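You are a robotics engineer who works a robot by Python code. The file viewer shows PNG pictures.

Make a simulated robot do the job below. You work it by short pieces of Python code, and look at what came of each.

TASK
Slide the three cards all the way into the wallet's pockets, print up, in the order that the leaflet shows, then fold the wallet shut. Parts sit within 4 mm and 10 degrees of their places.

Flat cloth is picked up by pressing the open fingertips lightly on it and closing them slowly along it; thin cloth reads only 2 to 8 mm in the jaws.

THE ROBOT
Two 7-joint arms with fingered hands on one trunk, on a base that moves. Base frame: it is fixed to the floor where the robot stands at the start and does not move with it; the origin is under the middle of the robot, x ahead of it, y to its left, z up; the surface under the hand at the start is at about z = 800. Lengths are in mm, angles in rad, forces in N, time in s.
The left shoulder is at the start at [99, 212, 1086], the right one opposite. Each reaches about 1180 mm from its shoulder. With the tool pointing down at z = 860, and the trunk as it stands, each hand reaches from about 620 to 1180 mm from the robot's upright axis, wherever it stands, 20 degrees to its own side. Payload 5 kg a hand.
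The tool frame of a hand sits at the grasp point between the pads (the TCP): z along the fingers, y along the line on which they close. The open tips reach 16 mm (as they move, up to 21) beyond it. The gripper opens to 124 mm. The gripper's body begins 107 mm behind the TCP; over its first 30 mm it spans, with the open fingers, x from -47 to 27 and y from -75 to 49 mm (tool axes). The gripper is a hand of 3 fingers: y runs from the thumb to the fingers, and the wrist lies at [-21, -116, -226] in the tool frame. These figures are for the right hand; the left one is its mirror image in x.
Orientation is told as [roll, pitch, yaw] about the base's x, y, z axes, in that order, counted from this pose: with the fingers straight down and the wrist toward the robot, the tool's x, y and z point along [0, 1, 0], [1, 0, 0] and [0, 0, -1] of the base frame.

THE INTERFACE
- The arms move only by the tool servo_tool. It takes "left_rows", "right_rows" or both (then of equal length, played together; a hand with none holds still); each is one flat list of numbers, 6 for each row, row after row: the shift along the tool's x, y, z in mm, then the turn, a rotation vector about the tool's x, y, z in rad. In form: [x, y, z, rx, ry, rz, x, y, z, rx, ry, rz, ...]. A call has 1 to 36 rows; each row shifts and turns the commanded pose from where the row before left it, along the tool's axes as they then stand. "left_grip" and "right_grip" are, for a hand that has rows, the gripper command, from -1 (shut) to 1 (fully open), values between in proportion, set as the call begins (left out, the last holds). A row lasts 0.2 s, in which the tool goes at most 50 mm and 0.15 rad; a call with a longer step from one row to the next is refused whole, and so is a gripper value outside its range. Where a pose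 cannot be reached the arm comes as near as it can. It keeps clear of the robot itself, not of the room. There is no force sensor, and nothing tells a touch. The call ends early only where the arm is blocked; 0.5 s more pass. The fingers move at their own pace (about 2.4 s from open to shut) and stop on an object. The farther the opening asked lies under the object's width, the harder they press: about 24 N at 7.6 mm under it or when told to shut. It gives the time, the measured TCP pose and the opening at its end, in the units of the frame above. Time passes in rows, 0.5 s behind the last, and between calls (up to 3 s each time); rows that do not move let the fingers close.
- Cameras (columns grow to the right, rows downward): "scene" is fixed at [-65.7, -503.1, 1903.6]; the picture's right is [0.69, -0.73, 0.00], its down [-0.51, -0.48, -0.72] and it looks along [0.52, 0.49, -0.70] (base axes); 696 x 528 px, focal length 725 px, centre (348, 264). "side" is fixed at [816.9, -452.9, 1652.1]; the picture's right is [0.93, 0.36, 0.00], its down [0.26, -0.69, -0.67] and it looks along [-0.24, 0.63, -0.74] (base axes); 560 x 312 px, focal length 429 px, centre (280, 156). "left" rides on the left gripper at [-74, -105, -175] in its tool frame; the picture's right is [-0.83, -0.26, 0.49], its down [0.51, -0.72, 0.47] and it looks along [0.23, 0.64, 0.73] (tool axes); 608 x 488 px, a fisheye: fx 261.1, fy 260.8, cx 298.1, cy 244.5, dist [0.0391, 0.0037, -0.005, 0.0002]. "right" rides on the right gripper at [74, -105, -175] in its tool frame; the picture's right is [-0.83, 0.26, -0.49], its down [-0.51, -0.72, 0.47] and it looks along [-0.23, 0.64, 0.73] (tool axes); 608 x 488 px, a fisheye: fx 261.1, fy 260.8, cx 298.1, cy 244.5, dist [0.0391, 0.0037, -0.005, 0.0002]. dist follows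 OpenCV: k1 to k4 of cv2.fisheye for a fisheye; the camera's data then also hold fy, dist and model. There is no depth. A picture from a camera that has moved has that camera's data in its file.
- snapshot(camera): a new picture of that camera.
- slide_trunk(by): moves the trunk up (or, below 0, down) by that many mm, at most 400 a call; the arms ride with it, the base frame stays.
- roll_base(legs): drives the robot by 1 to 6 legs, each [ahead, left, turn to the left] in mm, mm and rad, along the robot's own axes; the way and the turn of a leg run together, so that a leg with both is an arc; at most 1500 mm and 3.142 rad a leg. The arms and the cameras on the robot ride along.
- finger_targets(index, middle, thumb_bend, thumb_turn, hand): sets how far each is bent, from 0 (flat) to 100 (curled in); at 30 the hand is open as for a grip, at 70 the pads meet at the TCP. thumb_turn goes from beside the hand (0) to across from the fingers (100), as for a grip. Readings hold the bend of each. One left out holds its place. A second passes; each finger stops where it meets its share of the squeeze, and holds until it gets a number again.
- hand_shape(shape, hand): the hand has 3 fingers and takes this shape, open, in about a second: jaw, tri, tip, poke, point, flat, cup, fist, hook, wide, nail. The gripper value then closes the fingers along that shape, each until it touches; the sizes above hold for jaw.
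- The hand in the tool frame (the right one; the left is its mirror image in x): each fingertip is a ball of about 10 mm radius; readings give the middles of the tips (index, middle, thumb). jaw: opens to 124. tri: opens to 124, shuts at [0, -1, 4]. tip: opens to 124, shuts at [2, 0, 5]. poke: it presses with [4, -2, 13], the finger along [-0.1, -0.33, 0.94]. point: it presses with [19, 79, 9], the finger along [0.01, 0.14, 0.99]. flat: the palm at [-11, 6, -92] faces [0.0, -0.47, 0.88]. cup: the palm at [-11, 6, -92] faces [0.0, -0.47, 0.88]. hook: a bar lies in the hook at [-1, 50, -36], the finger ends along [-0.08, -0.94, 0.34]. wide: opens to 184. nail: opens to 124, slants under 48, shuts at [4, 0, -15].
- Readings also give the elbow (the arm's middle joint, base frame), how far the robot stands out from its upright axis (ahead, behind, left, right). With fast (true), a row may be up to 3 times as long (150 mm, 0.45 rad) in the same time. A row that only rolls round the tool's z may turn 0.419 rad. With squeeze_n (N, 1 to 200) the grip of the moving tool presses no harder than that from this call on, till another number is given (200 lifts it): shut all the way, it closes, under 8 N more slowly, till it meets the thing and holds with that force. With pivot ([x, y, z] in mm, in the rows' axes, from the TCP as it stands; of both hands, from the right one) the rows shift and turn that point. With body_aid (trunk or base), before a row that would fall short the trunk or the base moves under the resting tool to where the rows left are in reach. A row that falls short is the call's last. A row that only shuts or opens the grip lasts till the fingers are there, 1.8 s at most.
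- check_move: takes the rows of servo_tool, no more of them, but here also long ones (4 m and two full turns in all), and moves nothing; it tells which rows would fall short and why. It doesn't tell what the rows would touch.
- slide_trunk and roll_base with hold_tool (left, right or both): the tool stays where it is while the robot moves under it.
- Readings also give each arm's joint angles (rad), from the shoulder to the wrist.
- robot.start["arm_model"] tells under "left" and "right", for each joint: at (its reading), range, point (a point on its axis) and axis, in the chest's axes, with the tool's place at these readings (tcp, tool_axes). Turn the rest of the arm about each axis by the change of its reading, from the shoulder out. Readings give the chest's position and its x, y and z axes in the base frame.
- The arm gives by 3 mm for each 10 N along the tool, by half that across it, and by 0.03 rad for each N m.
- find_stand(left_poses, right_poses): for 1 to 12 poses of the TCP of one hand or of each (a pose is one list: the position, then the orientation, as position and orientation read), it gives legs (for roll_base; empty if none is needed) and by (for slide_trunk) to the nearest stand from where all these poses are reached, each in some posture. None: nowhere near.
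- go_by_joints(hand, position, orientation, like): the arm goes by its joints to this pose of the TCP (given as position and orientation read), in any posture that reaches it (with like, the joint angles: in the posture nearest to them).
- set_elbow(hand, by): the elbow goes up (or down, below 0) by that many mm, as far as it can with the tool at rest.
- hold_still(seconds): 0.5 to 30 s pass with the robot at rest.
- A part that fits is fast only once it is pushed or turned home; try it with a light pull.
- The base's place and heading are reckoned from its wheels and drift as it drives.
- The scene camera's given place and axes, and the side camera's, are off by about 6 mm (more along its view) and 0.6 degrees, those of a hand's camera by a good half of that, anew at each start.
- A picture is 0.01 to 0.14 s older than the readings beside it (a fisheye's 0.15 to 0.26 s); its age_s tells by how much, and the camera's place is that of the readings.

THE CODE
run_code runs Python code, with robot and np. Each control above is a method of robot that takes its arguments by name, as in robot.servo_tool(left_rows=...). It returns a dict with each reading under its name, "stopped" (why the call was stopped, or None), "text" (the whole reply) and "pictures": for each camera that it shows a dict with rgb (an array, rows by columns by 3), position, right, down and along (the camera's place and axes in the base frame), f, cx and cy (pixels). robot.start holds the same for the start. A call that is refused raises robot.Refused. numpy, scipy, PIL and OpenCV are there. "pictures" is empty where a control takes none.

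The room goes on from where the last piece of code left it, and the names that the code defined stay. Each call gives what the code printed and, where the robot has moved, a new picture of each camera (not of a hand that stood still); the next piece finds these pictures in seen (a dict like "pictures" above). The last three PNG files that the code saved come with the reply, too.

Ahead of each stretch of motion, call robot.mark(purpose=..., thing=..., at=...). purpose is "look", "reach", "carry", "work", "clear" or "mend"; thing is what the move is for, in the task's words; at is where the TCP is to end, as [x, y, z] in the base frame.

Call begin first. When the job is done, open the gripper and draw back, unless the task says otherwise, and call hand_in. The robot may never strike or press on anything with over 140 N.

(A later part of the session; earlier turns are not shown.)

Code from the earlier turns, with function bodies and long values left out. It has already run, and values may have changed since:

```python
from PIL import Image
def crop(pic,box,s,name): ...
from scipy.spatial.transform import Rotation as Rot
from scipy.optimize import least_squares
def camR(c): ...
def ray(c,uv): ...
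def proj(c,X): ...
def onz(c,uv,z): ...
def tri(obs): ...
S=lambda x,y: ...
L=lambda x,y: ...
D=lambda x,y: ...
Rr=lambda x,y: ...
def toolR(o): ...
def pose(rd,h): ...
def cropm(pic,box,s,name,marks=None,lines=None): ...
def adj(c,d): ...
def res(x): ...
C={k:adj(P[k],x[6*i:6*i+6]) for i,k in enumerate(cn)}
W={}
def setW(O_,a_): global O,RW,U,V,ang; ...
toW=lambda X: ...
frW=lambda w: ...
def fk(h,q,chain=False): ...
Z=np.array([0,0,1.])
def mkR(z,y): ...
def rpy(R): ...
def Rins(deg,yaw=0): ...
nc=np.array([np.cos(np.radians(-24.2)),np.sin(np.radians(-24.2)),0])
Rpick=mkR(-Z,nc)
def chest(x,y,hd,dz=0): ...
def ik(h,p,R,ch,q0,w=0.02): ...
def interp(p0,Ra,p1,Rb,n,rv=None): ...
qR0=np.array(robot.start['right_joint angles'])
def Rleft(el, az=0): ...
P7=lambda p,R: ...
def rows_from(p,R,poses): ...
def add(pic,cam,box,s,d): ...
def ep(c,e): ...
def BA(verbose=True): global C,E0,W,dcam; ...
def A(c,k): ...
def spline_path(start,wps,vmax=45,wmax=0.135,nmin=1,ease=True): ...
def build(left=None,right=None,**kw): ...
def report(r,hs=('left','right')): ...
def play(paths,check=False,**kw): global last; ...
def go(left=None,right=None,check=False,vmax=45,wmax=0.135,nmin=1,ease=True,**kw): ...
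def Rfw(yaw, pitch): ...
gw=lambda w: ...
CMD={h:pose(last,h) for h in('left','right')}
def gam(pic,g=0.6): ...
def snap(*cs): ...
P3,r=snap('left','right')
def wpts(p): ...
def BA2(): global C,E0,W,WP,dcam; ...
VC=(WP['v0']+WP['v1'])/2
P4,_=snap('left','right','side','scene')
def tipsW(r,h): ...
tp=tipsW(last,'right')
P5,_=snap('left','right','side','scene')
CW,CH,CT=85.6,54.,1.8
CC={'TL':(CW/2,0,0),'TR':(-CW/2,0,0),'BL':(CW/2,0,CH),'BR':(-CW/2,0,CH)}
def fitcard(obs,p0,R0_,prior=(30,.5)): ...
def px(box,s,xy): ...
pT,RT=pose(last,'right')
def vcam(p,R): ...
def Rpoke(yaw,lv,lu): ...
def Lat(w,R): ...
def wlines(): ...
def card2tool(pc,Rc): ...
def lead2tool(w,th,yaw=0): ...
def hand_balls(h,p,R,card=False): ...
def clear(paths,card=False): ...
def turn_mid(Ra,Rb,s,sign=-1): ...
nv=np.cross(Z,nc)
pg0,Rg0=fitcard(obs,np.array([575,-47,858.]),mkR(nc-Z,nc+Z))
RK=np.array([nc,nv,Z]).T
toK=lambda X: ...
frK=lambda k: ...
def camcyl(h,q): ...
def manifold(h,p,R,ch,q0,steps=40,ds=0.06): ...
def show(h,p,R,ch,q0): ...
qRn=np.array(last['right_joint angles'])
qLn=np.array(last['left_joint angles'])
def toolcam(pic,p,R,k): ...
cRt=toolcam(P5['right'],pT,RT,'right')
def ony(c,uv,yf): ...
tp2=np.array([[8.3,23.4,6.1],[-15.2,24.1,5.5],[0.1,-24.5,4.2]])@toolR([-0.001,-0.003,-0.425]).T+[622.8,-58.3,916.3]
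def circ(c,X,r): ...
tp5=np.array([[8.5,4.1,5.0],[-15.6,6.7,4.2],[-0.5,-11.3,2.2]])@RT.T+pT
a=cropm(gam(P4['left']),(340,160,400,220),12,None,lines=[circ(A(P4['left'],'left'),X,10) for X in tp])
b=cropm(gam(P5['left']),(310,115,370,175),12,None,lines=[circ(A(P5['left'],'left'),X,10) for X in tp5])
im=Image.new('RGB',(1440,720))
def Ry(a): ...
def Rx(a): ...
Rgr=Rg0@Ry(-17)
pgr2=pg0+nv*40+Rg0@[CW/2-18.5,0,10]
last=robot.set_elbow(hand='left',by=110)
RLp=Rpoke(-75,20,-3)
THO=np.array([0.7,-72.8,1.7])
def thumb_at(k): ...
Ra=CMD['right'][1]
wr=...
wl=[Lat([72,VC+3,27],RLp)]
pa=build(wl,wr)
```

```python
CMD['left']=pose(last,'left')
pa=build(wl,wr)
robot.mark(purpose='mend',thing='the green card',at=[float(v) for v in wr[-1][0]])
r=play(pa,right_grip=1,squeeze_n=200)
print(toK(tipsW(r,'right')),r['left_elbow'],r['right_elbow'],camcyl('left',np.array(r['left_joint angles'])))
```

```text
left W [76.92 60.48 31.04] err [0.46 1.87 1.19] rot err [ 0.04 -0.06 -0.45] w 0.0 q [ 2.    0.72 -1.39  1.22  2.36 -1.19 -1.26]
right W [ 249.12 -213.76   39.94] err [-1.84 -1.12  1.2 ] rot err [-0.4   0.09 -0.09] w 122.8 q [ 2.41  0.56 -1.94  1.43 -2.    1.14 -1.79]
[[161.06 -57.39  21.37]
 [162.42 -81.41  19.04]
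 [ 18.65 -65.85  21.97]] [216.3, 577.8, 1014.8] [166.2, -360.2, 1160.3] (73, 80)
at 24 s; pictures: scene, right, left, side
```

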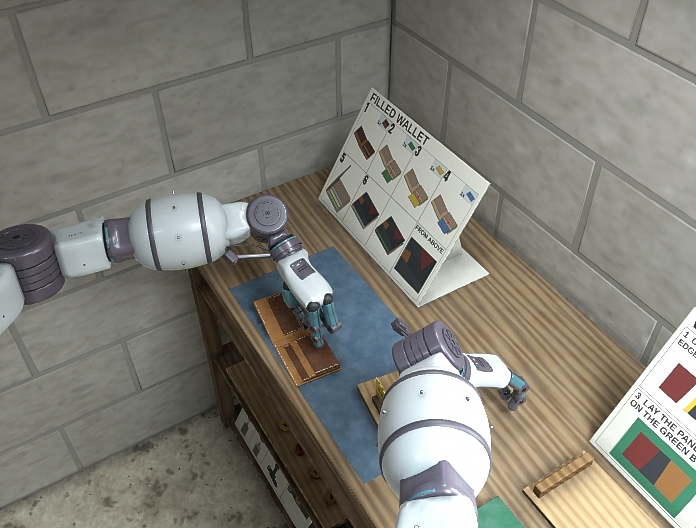

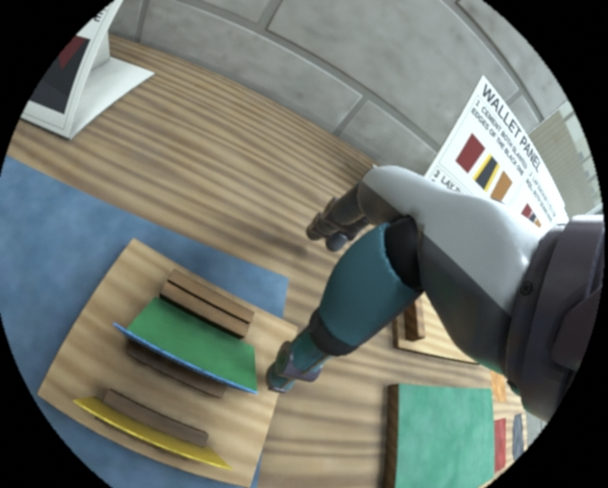

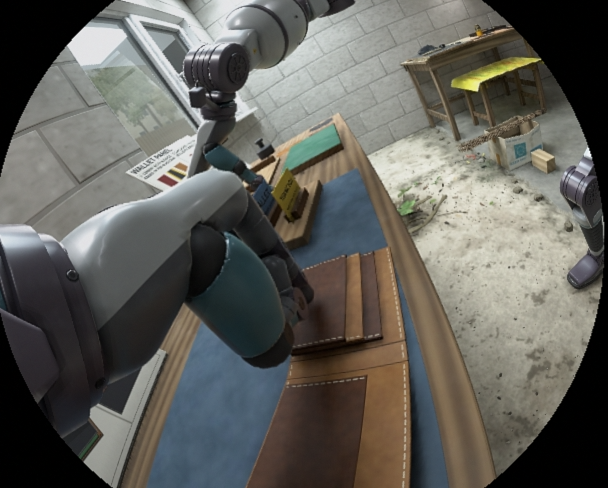

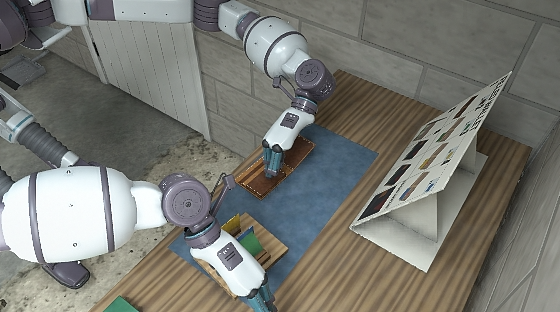

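```python
P7_=dict(seen)
tgt=(CMD['right'][0]+nv*48+nc*0.8,Rpick)
robot.mark(purpose='mend',thing='the green card',at=[float(v) for v in tgt[0]])
r=go(right=[tgt],vmax=9)
print(toK(tipsW(r,'right')))
P8,_=snap('right','left','side','scene')
cropm(gam(P8['right']),(60,230,320,470),5,'a.png')
cropm(gam(P8['left']),(230,140,350,260),8,'b.png')
```

```text
right W [ 255.   -164.52   39.94] err [-0.34  0.32  1.2 ] rot err [-0.4   0.09 -0.09] w 122.8 q [ 2.4   0.47 -1.93  1.35 -1.98  1.15 -1.78]
[[163.24  -7.84  21.37]
 [164.6  -31.86  19.04]
 [ 20.83 -16.31  21.97]]
at 26 s; pictures: scene, right, side, a.png, b.png
```

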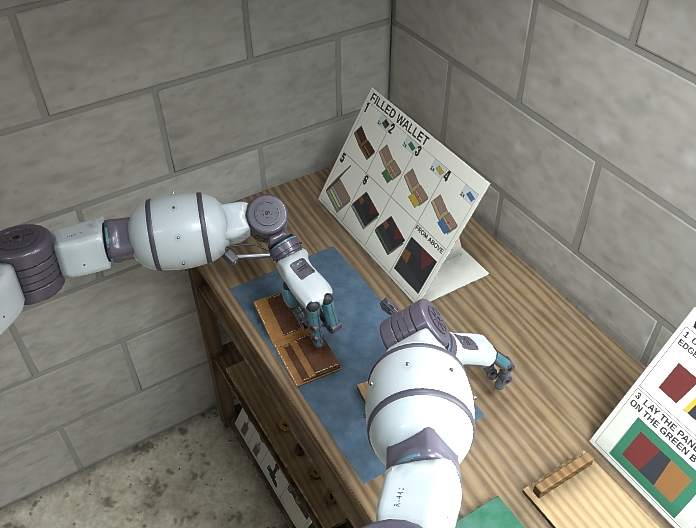

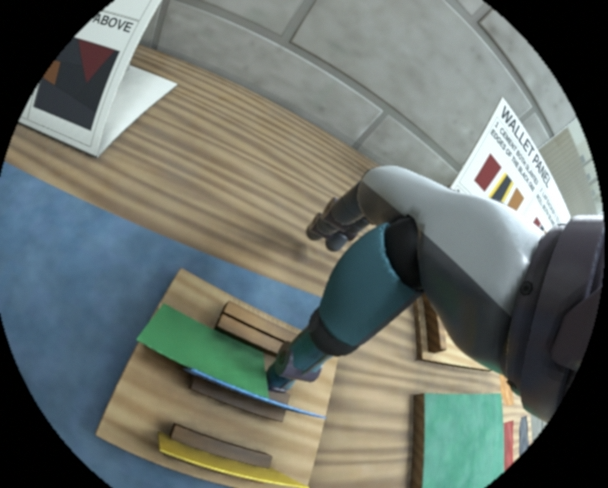

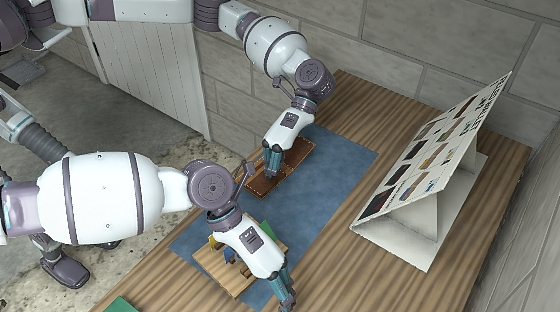

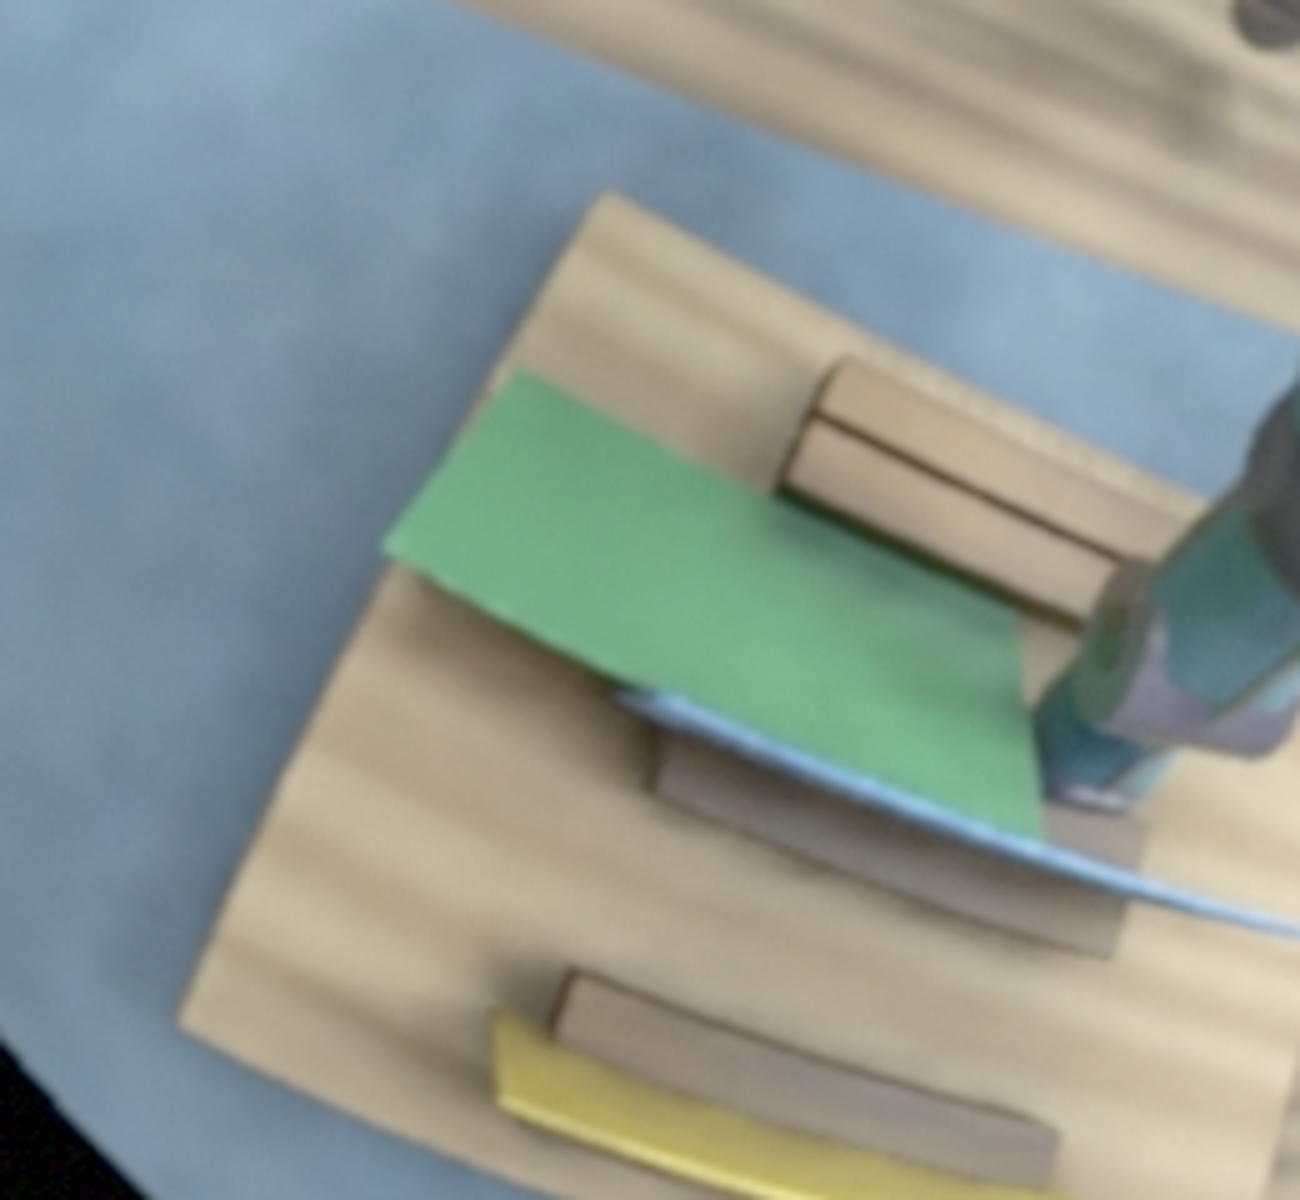

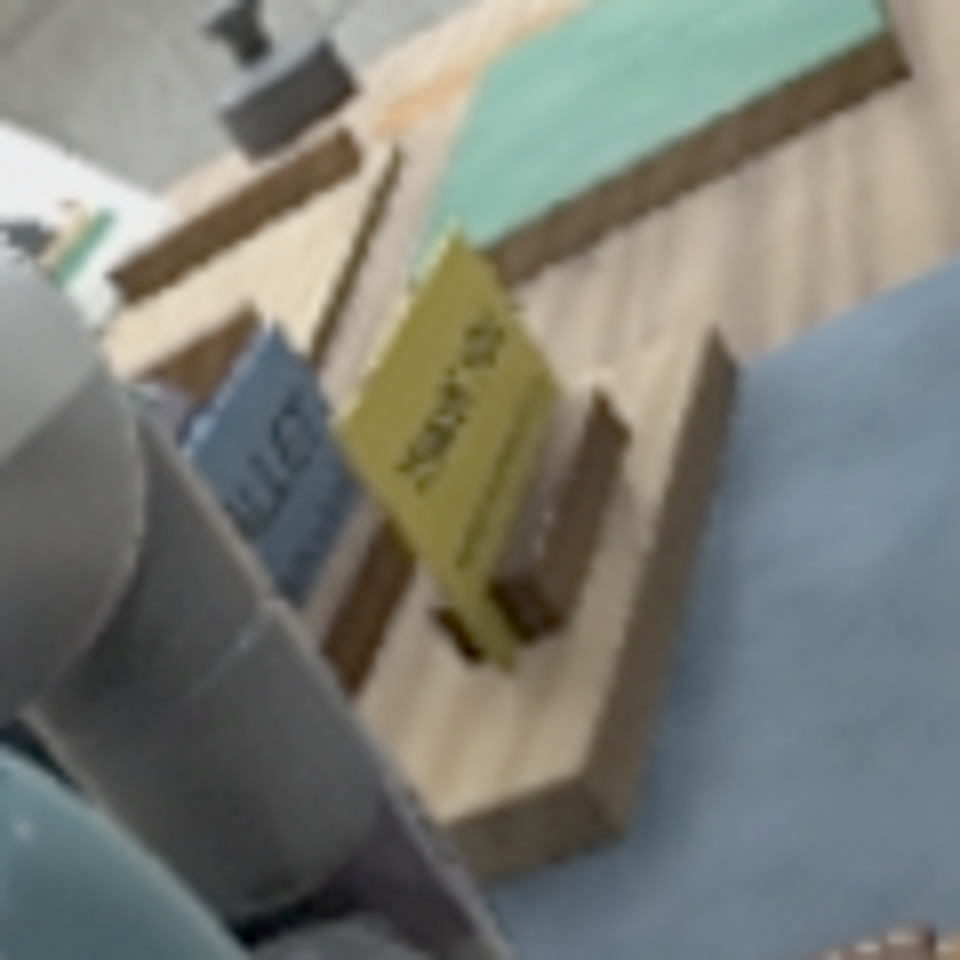

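```python
def localcam(c,pairs,prior=(2.,.004)):
    # nudge one picture's pose onto known points
    def f(x):
        c2=adj(c,x); return np.r_[x[:3]/prior[0],x[3:]/prior[1],np.concatenate([(proj(c2,X)[0]-uv)/.4 for X,uv in pairs])]
    s=least_squares(f,np.zeros(6),loss='soft_l1'); print('nudge',camR(c)@s.x[:3],np.degrees(s.x[3:]),'res',(s.fun[6:]*.4).round(1)); return adj(c,s.x)
b=(60,230)
cr=localcam(A(P8['right'],'right'),[(W['rack farL'],px(b,5,(607,187))),(W['rack nearL'],px(b,5,(176,1024))),(W['yel TL'],px(b,5,(498,1104))),(W['yel BL'],px(b,5,(490,1008)))])
obs=[(cr,k,px(b,5,v)) for k,v in dict(TL=(382,549),BL=(521,368),BR=(1017,617)).items()]
pg1,Rg1=fitcard(obs,pg0+nv*40,Rg0,prior=(2.5,.04))
for k,v in CC.items(): print('green',k,toK(pg1+Rg1@v))
print(RK.T@Rg1)
```

```text
nudge [ 0.6  -1.53  0.43] [-0.03  0.25  0.29] res [ 0.1  0.2 -0.3 -0.4 -0.   0.2  0.3 -0.1]
res px [-0.1  0.   0.1 -0.  -0.   0. ]
green TL [-0.28 76.82 37.71]
green TR [-0.08 -8.78 37.98]
green BL [37.64 76.79 -0.73]
green BR [37.85 -8.81 -0.47]
[[-0.    0.71  0.7 ]
 [ 1.    0.   -0.  ]
 [-0.    0.7  -0.71]]
at 26 s; pictures: none, as the robot has not moved
```

```python
pg1m=pg1-Rg1@[0,CT/2,0]            # mid-plane (the back face was seen)
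Rgr=Rg1@Ry(-15)@Rx(-3)
pgr2=pg1m+Rg1@[CW/2-17.5,0,9.5]-Rgr@[0,-1,0]
print(RK.T@Rgr, toK(pgr2))
ppg=pgr2+nv*42-Rgr[:,2]*8
p0,R0c=CMD['right']
wr=[(p0+[0,0,25]-nv*4,R0c),(frK([70,10,95]),turn_mid(R0c,Rgr,.2,sign=np.sign(Rot.from_matrix(Rgr@R0c.T).as_rotvec()[2]))),(frK([15,90,75]),Rot.from_rotvec(Rot.from_matrix(Rgr@R0c.T).as_rotvec()*.8).as_matrix()@R0c),(ppg,Rgr)]
pa=build(right=wr,vmax=30,wmax=.1); clear(pa)
for i,(p,R) in enumerate(pa['right']):
    w=max(14,124-(i+1)*0.2*50); print(round(w),toK(p+R@[0,-w/2-10.5,4]),toK(p+R@[-15,w/2+10.5,5]))
play(pa,check=True)
pb=build(right=wr+[(pgr2,Rgr)],vmax=30,wmax=.1); play(pb,check=True)
```

```text
[[ 0.18  0.68  0.72]
 [ 0.97  0.02 -0.26]
 [-0.19  0.74 -0.65]] [ 6.47 59.33 31.11]
hand-hand, left low, right low, over cards [(143, 15, 32, -38), (152, 15, 53, -17), (144, 15, 79, 9), (125, 15, 96, 26), (96, 15, 95, 25), (67, 15, 93, 23), (43, 15, 89, 19), (26, 15, 85, 70), (23, 15, 78, None), (25, 15, 65, None), (19, 15, 47, None), (16, 15, 38, None)]
114 [ 26.16 -18.98  27.85] [161.16 -33.98  26.85]
104 [ 30.06 -20.4   47.79] [155.04 -35.58  48.48]
94 [26.65 -8.91 69.76] [141.17 -24.88  78.75]
84 [19.12 10.16 82.49] [122.53  -6.34  99.35]
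74 [14.24 26.27 78.24] [105.73   9.51 102.73]
64 [ 9.51 43.08 73.55] [ 88.69  26.4  103.59]
54 [ 5.04 59.5  68.47] [ 71.82  43.17 101.99]
44 [ 0.99 74.41 63.04] [55.56 58.6  98.01]
34 [-2.47 86.68 57.28] [40.34 71.47 91.73]
24 [-5.4  95.6  44.97] [26.36 80.97 77.03]
14 [ -6.34 100.35  29.28] [16.15 86.04 56.49]
14 [ -8.21 102.06  20.8 ] [13.45 87.93 48.77]
12 every row is in reach
right fingertips at the last pose, as now bent (base frame): [[668.0, 44.0, 903.0], [656.0, 24.0, 909.0], [573.0, 75.0, 801.0]]
14 every row is in reach
right fingertips at the last pose, as now bent (base frame): [[655.0, 2.0, 898.0], [643.0, -19.0, 903.0], [560.0, 32.0, 796.0]]
at 26 s; pictures: scene, side
```

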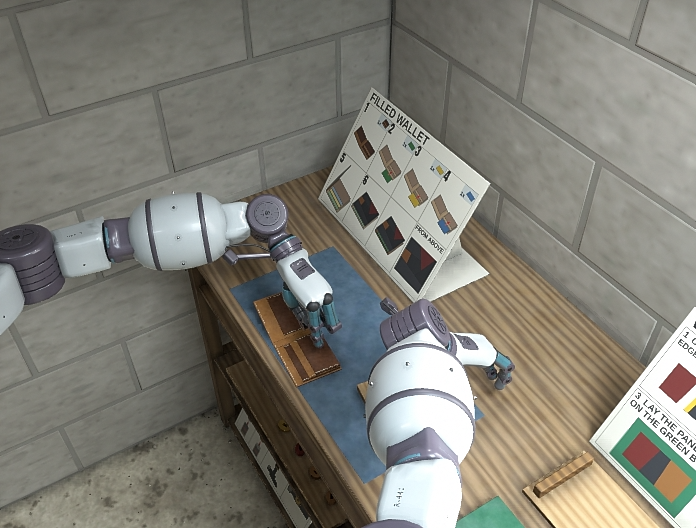

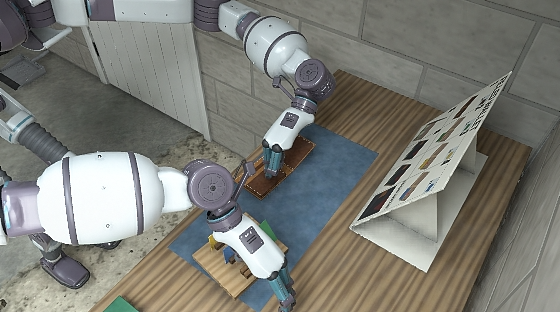

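```python
wr[1]=(frK([70,10,100]),wr[1][1]); wr[2]=(frK([15,92,82]),wr[2][1])
wl=[Lat([145,110,45],RLp)]
pa=build(wl,wr,vmax=24,wmax=.075); clear(pa)
robot.mark(purpose='mend',thing='the green card',at=[float(v) for v in ppg])
r=play(pa,right_grip=gw(14))
print(toK(tipsW(r,'right')),r['right_fingertips'],r['right_elbow'])
```

```text
hand-hand, left low, right low, over cards [(142, 16, 30, -40), (152, 16, 46, -24), (152, 18, 68, -2), (147, 19, 87, 17), (136, 20, 100, 30), (118, 22, 100, 30), (102, 23, 100, 30), (88, 24, 98, 28), (78, 25, 96, 26), (74, 27, 93, 23), (75, 28, 90, 76), (81, 29, 86, None), (90, 31, 79, None), (85, 32, 60, None), (84, 33, 45, None), (84, 33, 38, None)]
left W [150.16 117.54  49.44] err [0.7  2.43 1.59] rot err [ 0.21 -0.24 -0.14] w 0.0 q [ 2.05  0.53 -1.35  0.75  2.36 -1.41 -1.41]
right W [172.6  -39.82  51.64] err [ 0.38 -1.66 -0.2 ] rot err [-0.21 -0.22  0.33] w 13.8 q [ 2.42  0.06 -2.23  1.53 -2.64  1.73 -1.12]
[[ 17.89 109.53  43.98]
 [ 12.55  85.75  49.19]
 [ -7.86 100.62  20.22]] [[8.9, 17.2, 4.9], [-16.0, 16.9, 3.8], [0.3, -17.9, 4.0]] [245.7, -140.9, 1163.6]
at 30 s; pictures: scene, right, left, side
```

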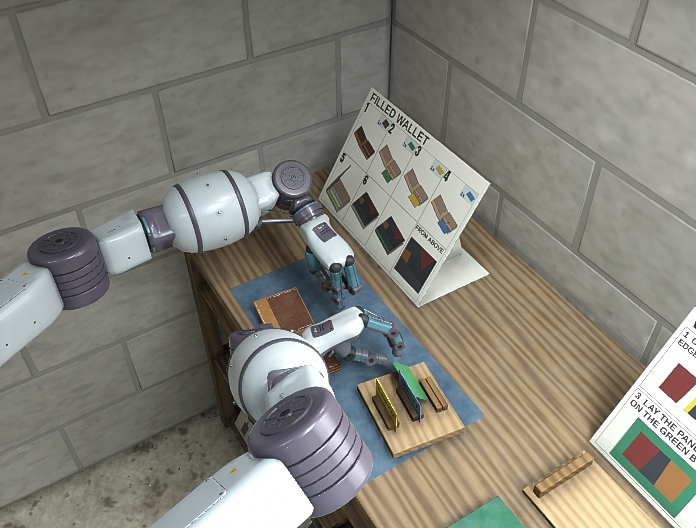

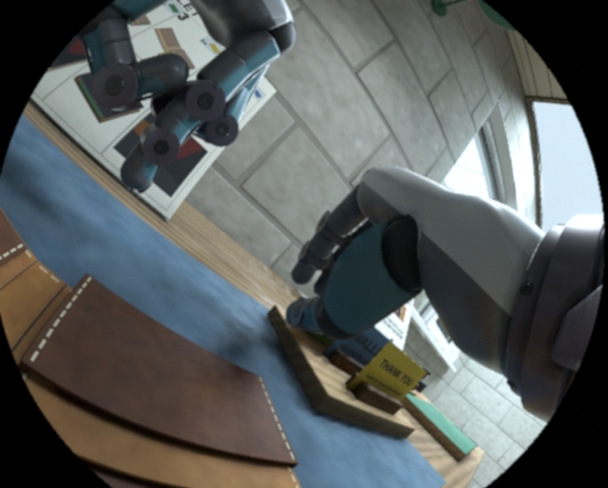

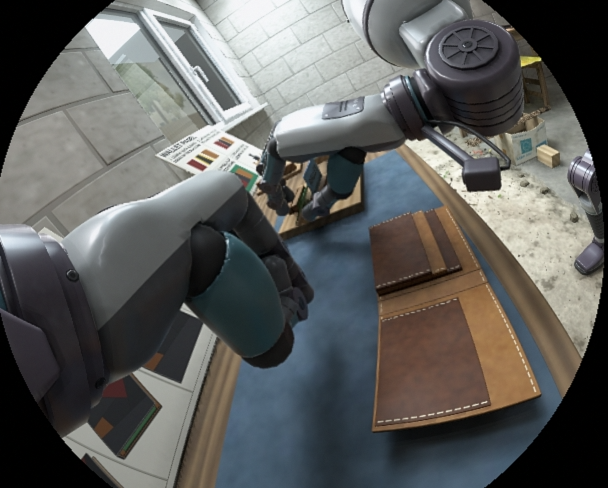

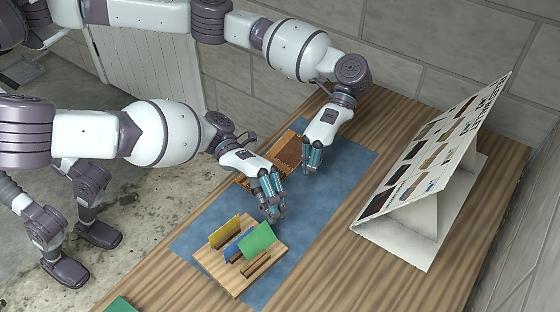

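```python
P9=dict(seen)
def cardlines(p,R):
    cs=[p+R@np.array(CC[k]) for k in('TL','TR','BR','BL','TL')]
    return [np.array([a+(b-a)*s for s in np.linspace(0,1,8)]) for a,b in zip(cs[:-1],cs[1:])]
tp=tipsW(last,'right')
c=A(P9['left'],'left'); cropm(gam(P9['left']),(245,130,365,240),10,'a.png',proj(c,tp),[proj(c,l) for l in cardlines(pg1,Rg1)])
cropm(gam(P9['side']),(215,165,305,285),9,'b.png',proj(C['side'],tp),[proj(C['side'],l) for l in cardlines(pg1,Rg1)])
cropm(gam(P9['scene']),(330,300,450,420),9,'c.png',proj(C['scene'],tp),[proj(C['scene'],l) for l in cardlines(pg1,Rg1)])
```

```text
at 30 s; pictures: a.png, b.png, c.png
```

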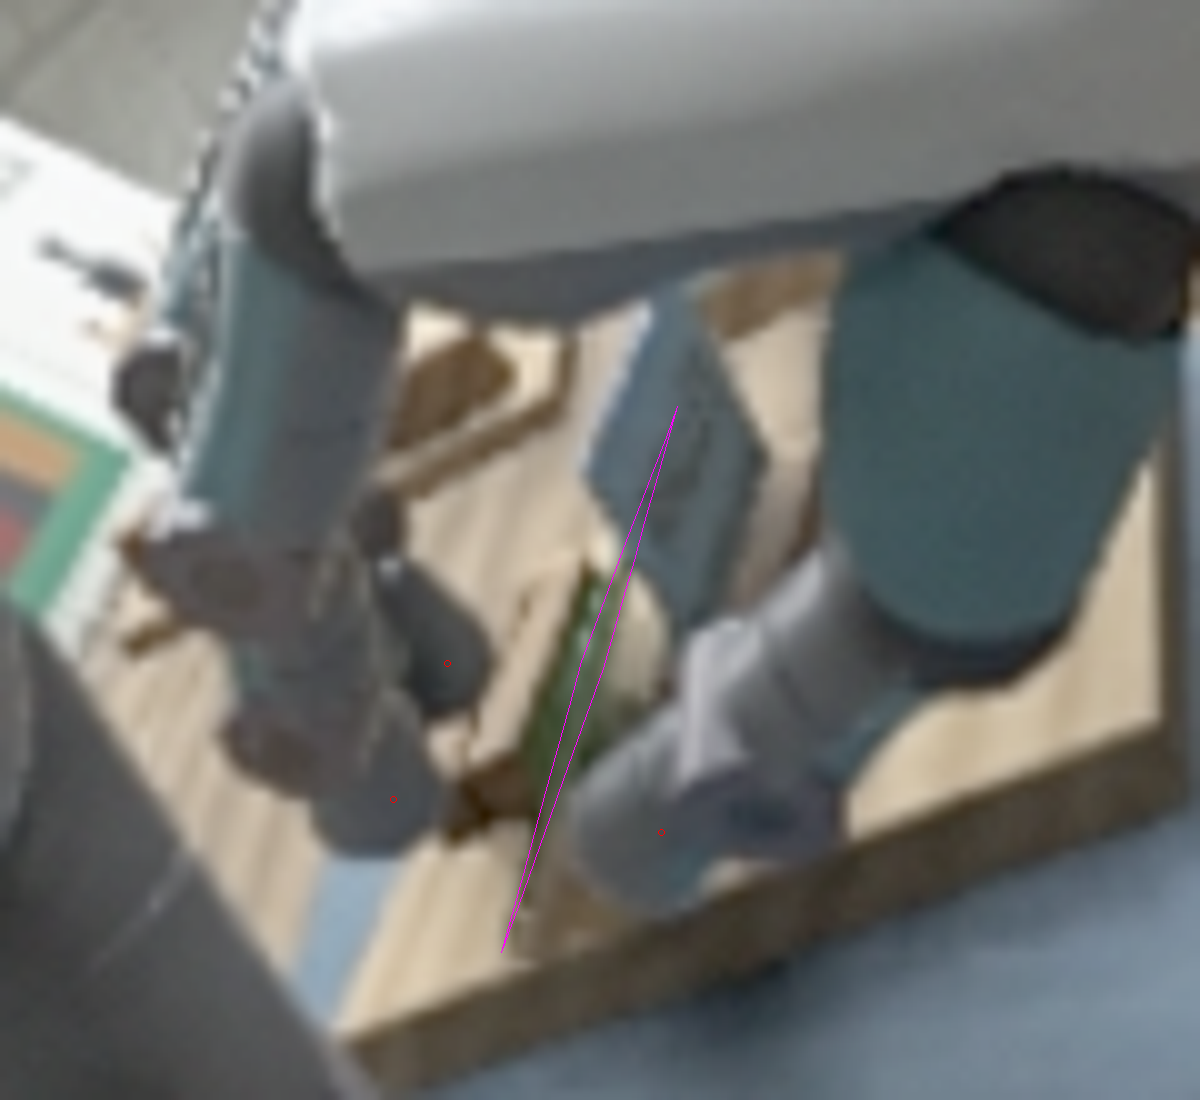

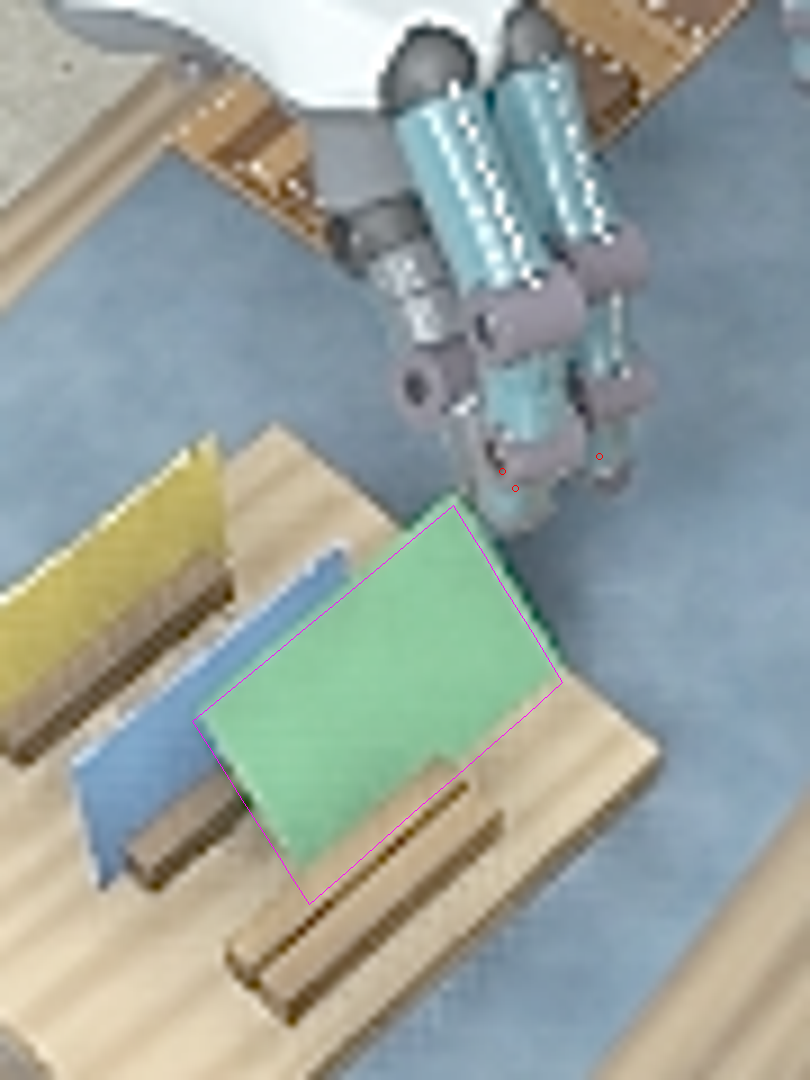

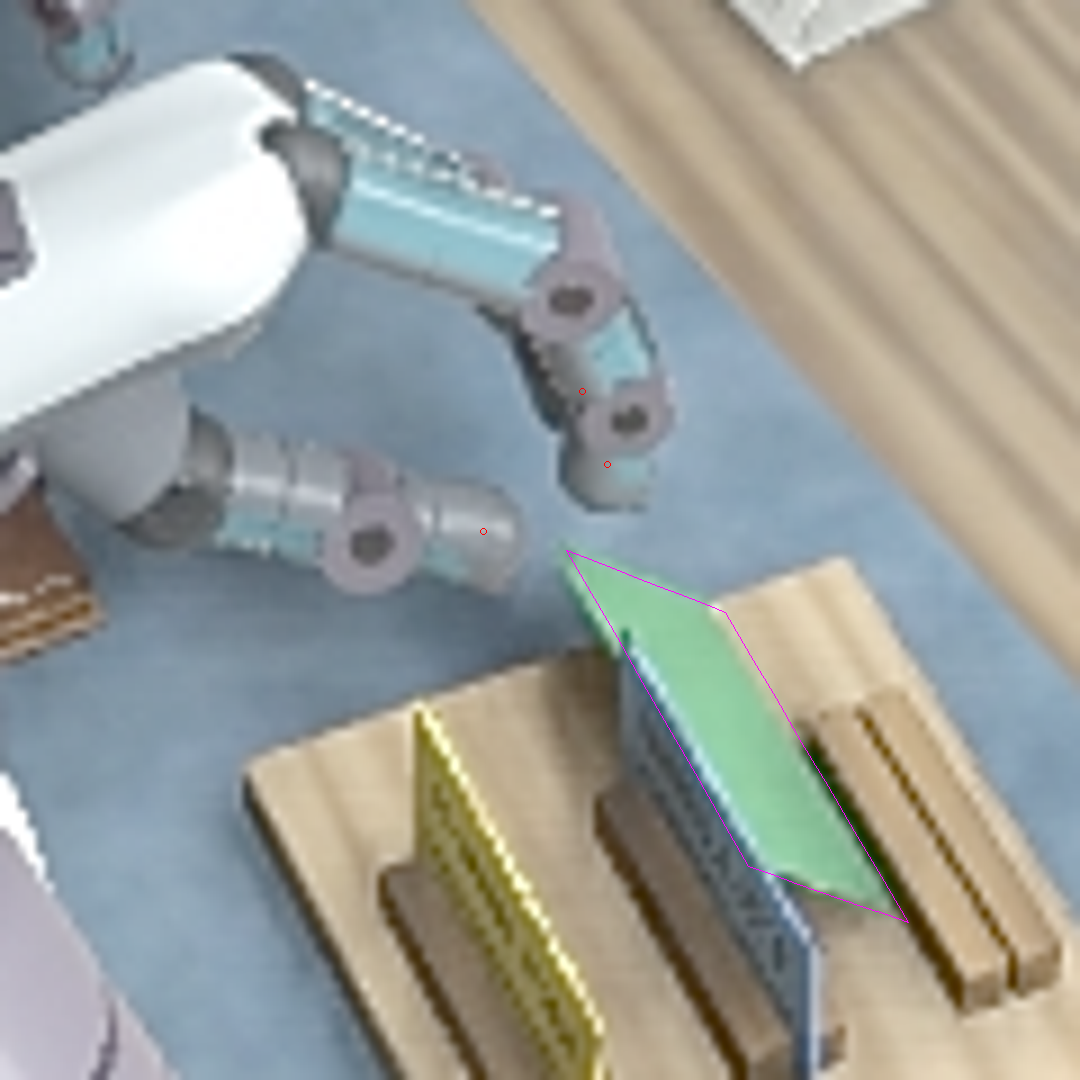

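```python
pgr2b=pgr2+nv*2.0
robot.mark(purpose='mend',thing='the green card',at=[float(v) for v in pgr2b])
go(right=[(pgr2b+nv*16-Rgr[:,2]*1.0,Rgr),(pgr2b,Rgr)],vmax=10)
r=robot.servo_tool(right_rows=[0.]*6,right_grip=-1); last=r
print(r['right_fingertips'],r['right_bend'],r['right_width'],r['time_s']); report(r,['right'])
P10,_=snap('left','right','side','scene'); tp=tipsW(last,'right')
c=A(P10['left'],'left'); cropm(gam(P10['left']),(245,130,365,240),8,'a.png',proj(c,tp),[proj(c,l) for l in cardlines(pg1,Rg1)])
cropm(gam(P10['side']),(215,175,305,285),9,'b.png',proj(C['side'],tp),[proj(C['side'],l) for l in cardlines(pg1,Rg1)])
cropm(gam(P10['scene']),(330,310,450,420),8,'c.png',proj(C['scene'],tp),[proj(C['scene'],l) for l in cardlines(pg1,Rg1)])
```

```text
right W [176.44 -80.66  47.74] err [ 1.66 -0.11  1.09] rot err [-0.24 -0.1   0.23] w 13.8 q [ 2.44  0.13 -2.26  1.61 -2.67  1.73 -1.09]
[[8.8, 8.0, 5.0], [-16.3, 8.9, 4.0], [-0.2, -8.6, 3.5]] [70.0, 70.0, 70.0, 100.0] 0.2 32.2
right W [175.02 -79.68  47.94] err [0.24 0.87 1.29] rot err [-0.24 -0.1   0.23] w 0.2 q [ 2.44  0.13 -2.26  1.61 -2.67  1.73 -1.09]
at 32 s; pictures: scene, right, side, a.png, b.png, c.png
```

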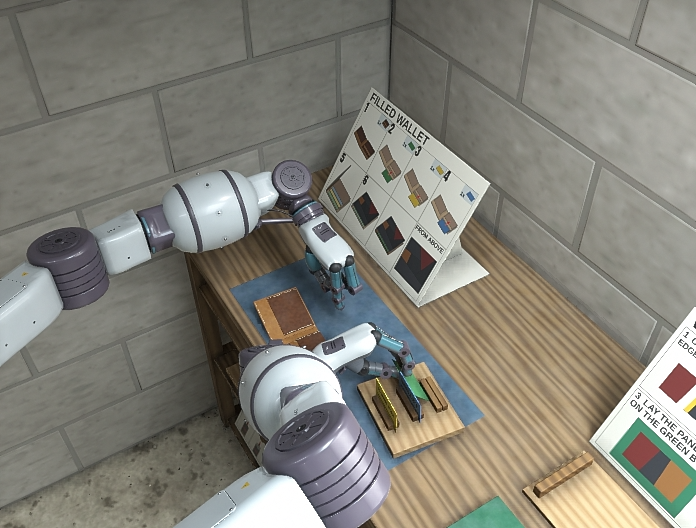

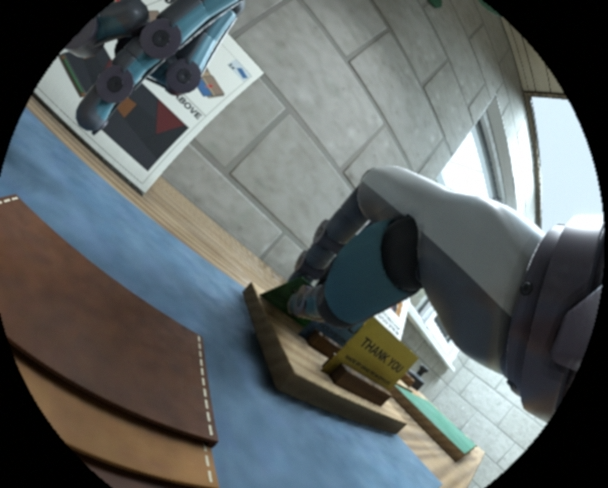

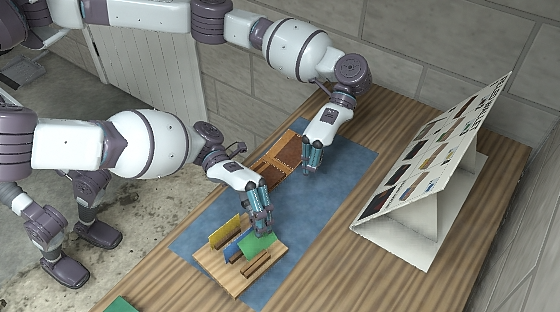

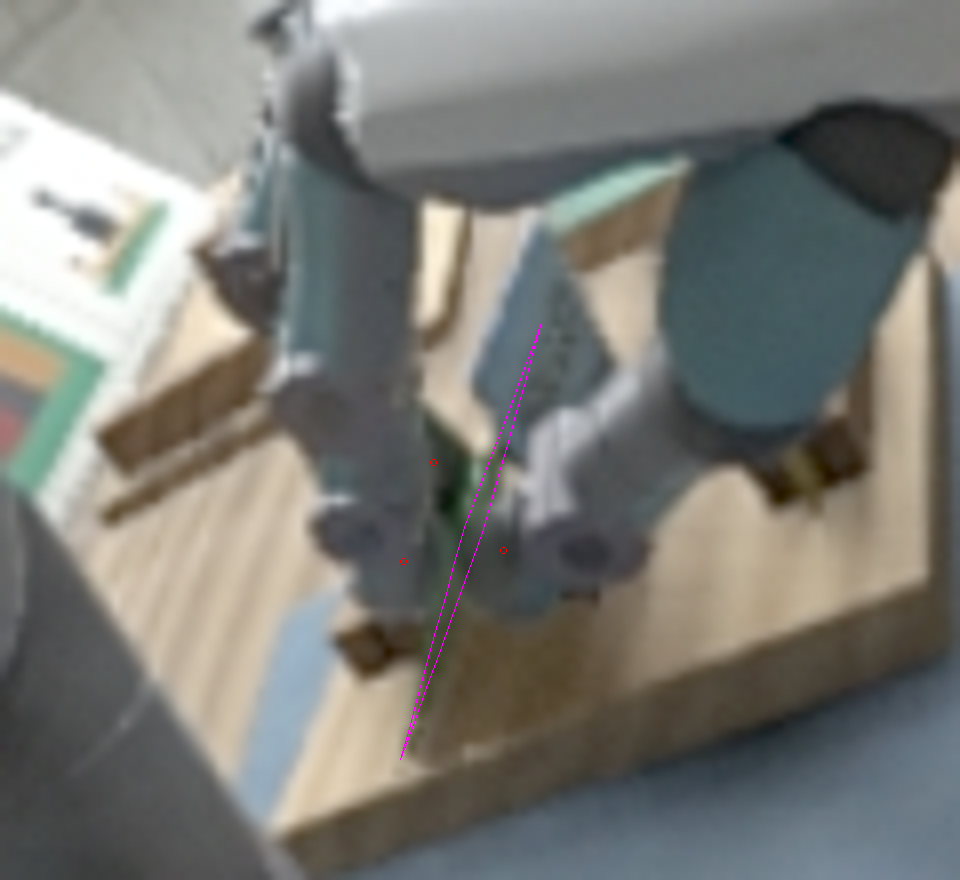

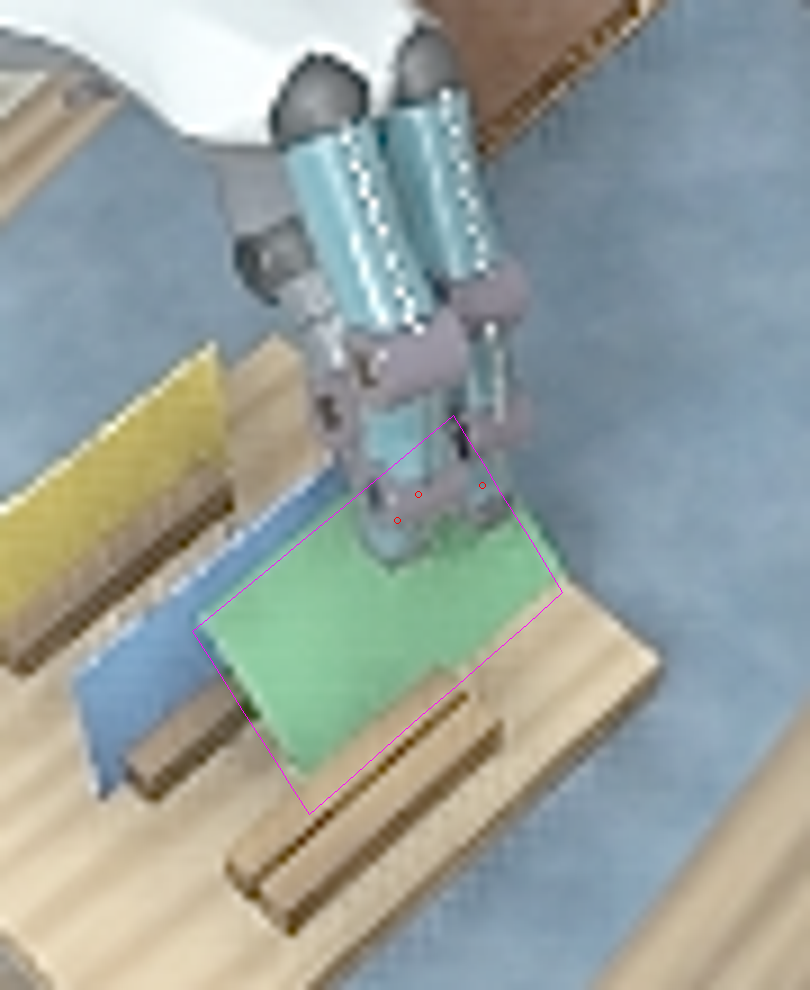

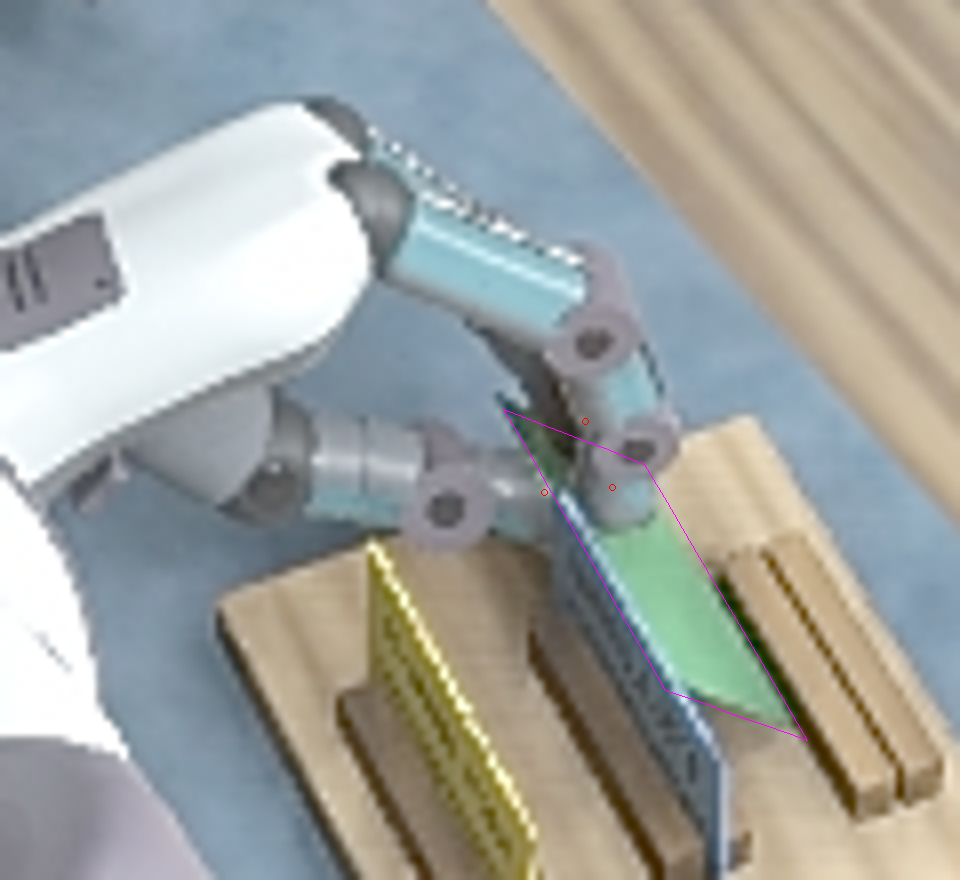

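```python
p0=CMD['right'][0]
wr=[(p0+RK@[0.3,3,14],Rgr),(p0+RK@[6,25,40],Rgr),(p0+RK@[6,52,58],Rgr)]
pa=build(right=wr,vmax=14); clear(pa)
robot.mark(purpose='mend',thing='the green card',at=[float(v) for v in wr[-1][0]])
r=play(pa); print(r['right_fingertips'],r['right_bend'],r['right_width'],r['time_s'])
P11,_=snap('left','right','side','scene'); tp=tipsW(last,'right')
cropm(gam(P11['right']),(230,230,370,370),8,'a.png')
cropm(gam(P11['side']),(215,155,305,265),9,'b.png')
cropm(gam(P11['scene']),(330,280,450,390),8,'c.png')
```

```text
hand-hand, left low, right low, over cards [(123, 33, 37, -33), (121, 33, 46, -23), (116, 33, 57, 46), (108, 33, 67, None), (99, 33, 76, None), (90, 33, 84, None), (84, 33, 89, None), (81, 33, 90, None)]
right W [185.27 -30.77 104.34] err [ 0.62 -1.62 -0.31] rot err [-0.2  -0.05  0.21] w 0.2 q [ 2.48  0.06 -2.2   1.51 -2.6   1.7  -1.18]
[[8.6, 8.0, 3.8], [-14.7, 7.8, 4.6], [-0.5, -8.0, 2.6]] [70.0, 70.0, 71.0, 100.0] 0.2 34.4
at 34 s; pictures: scene, right, side, a.png, b.png, c.png
```

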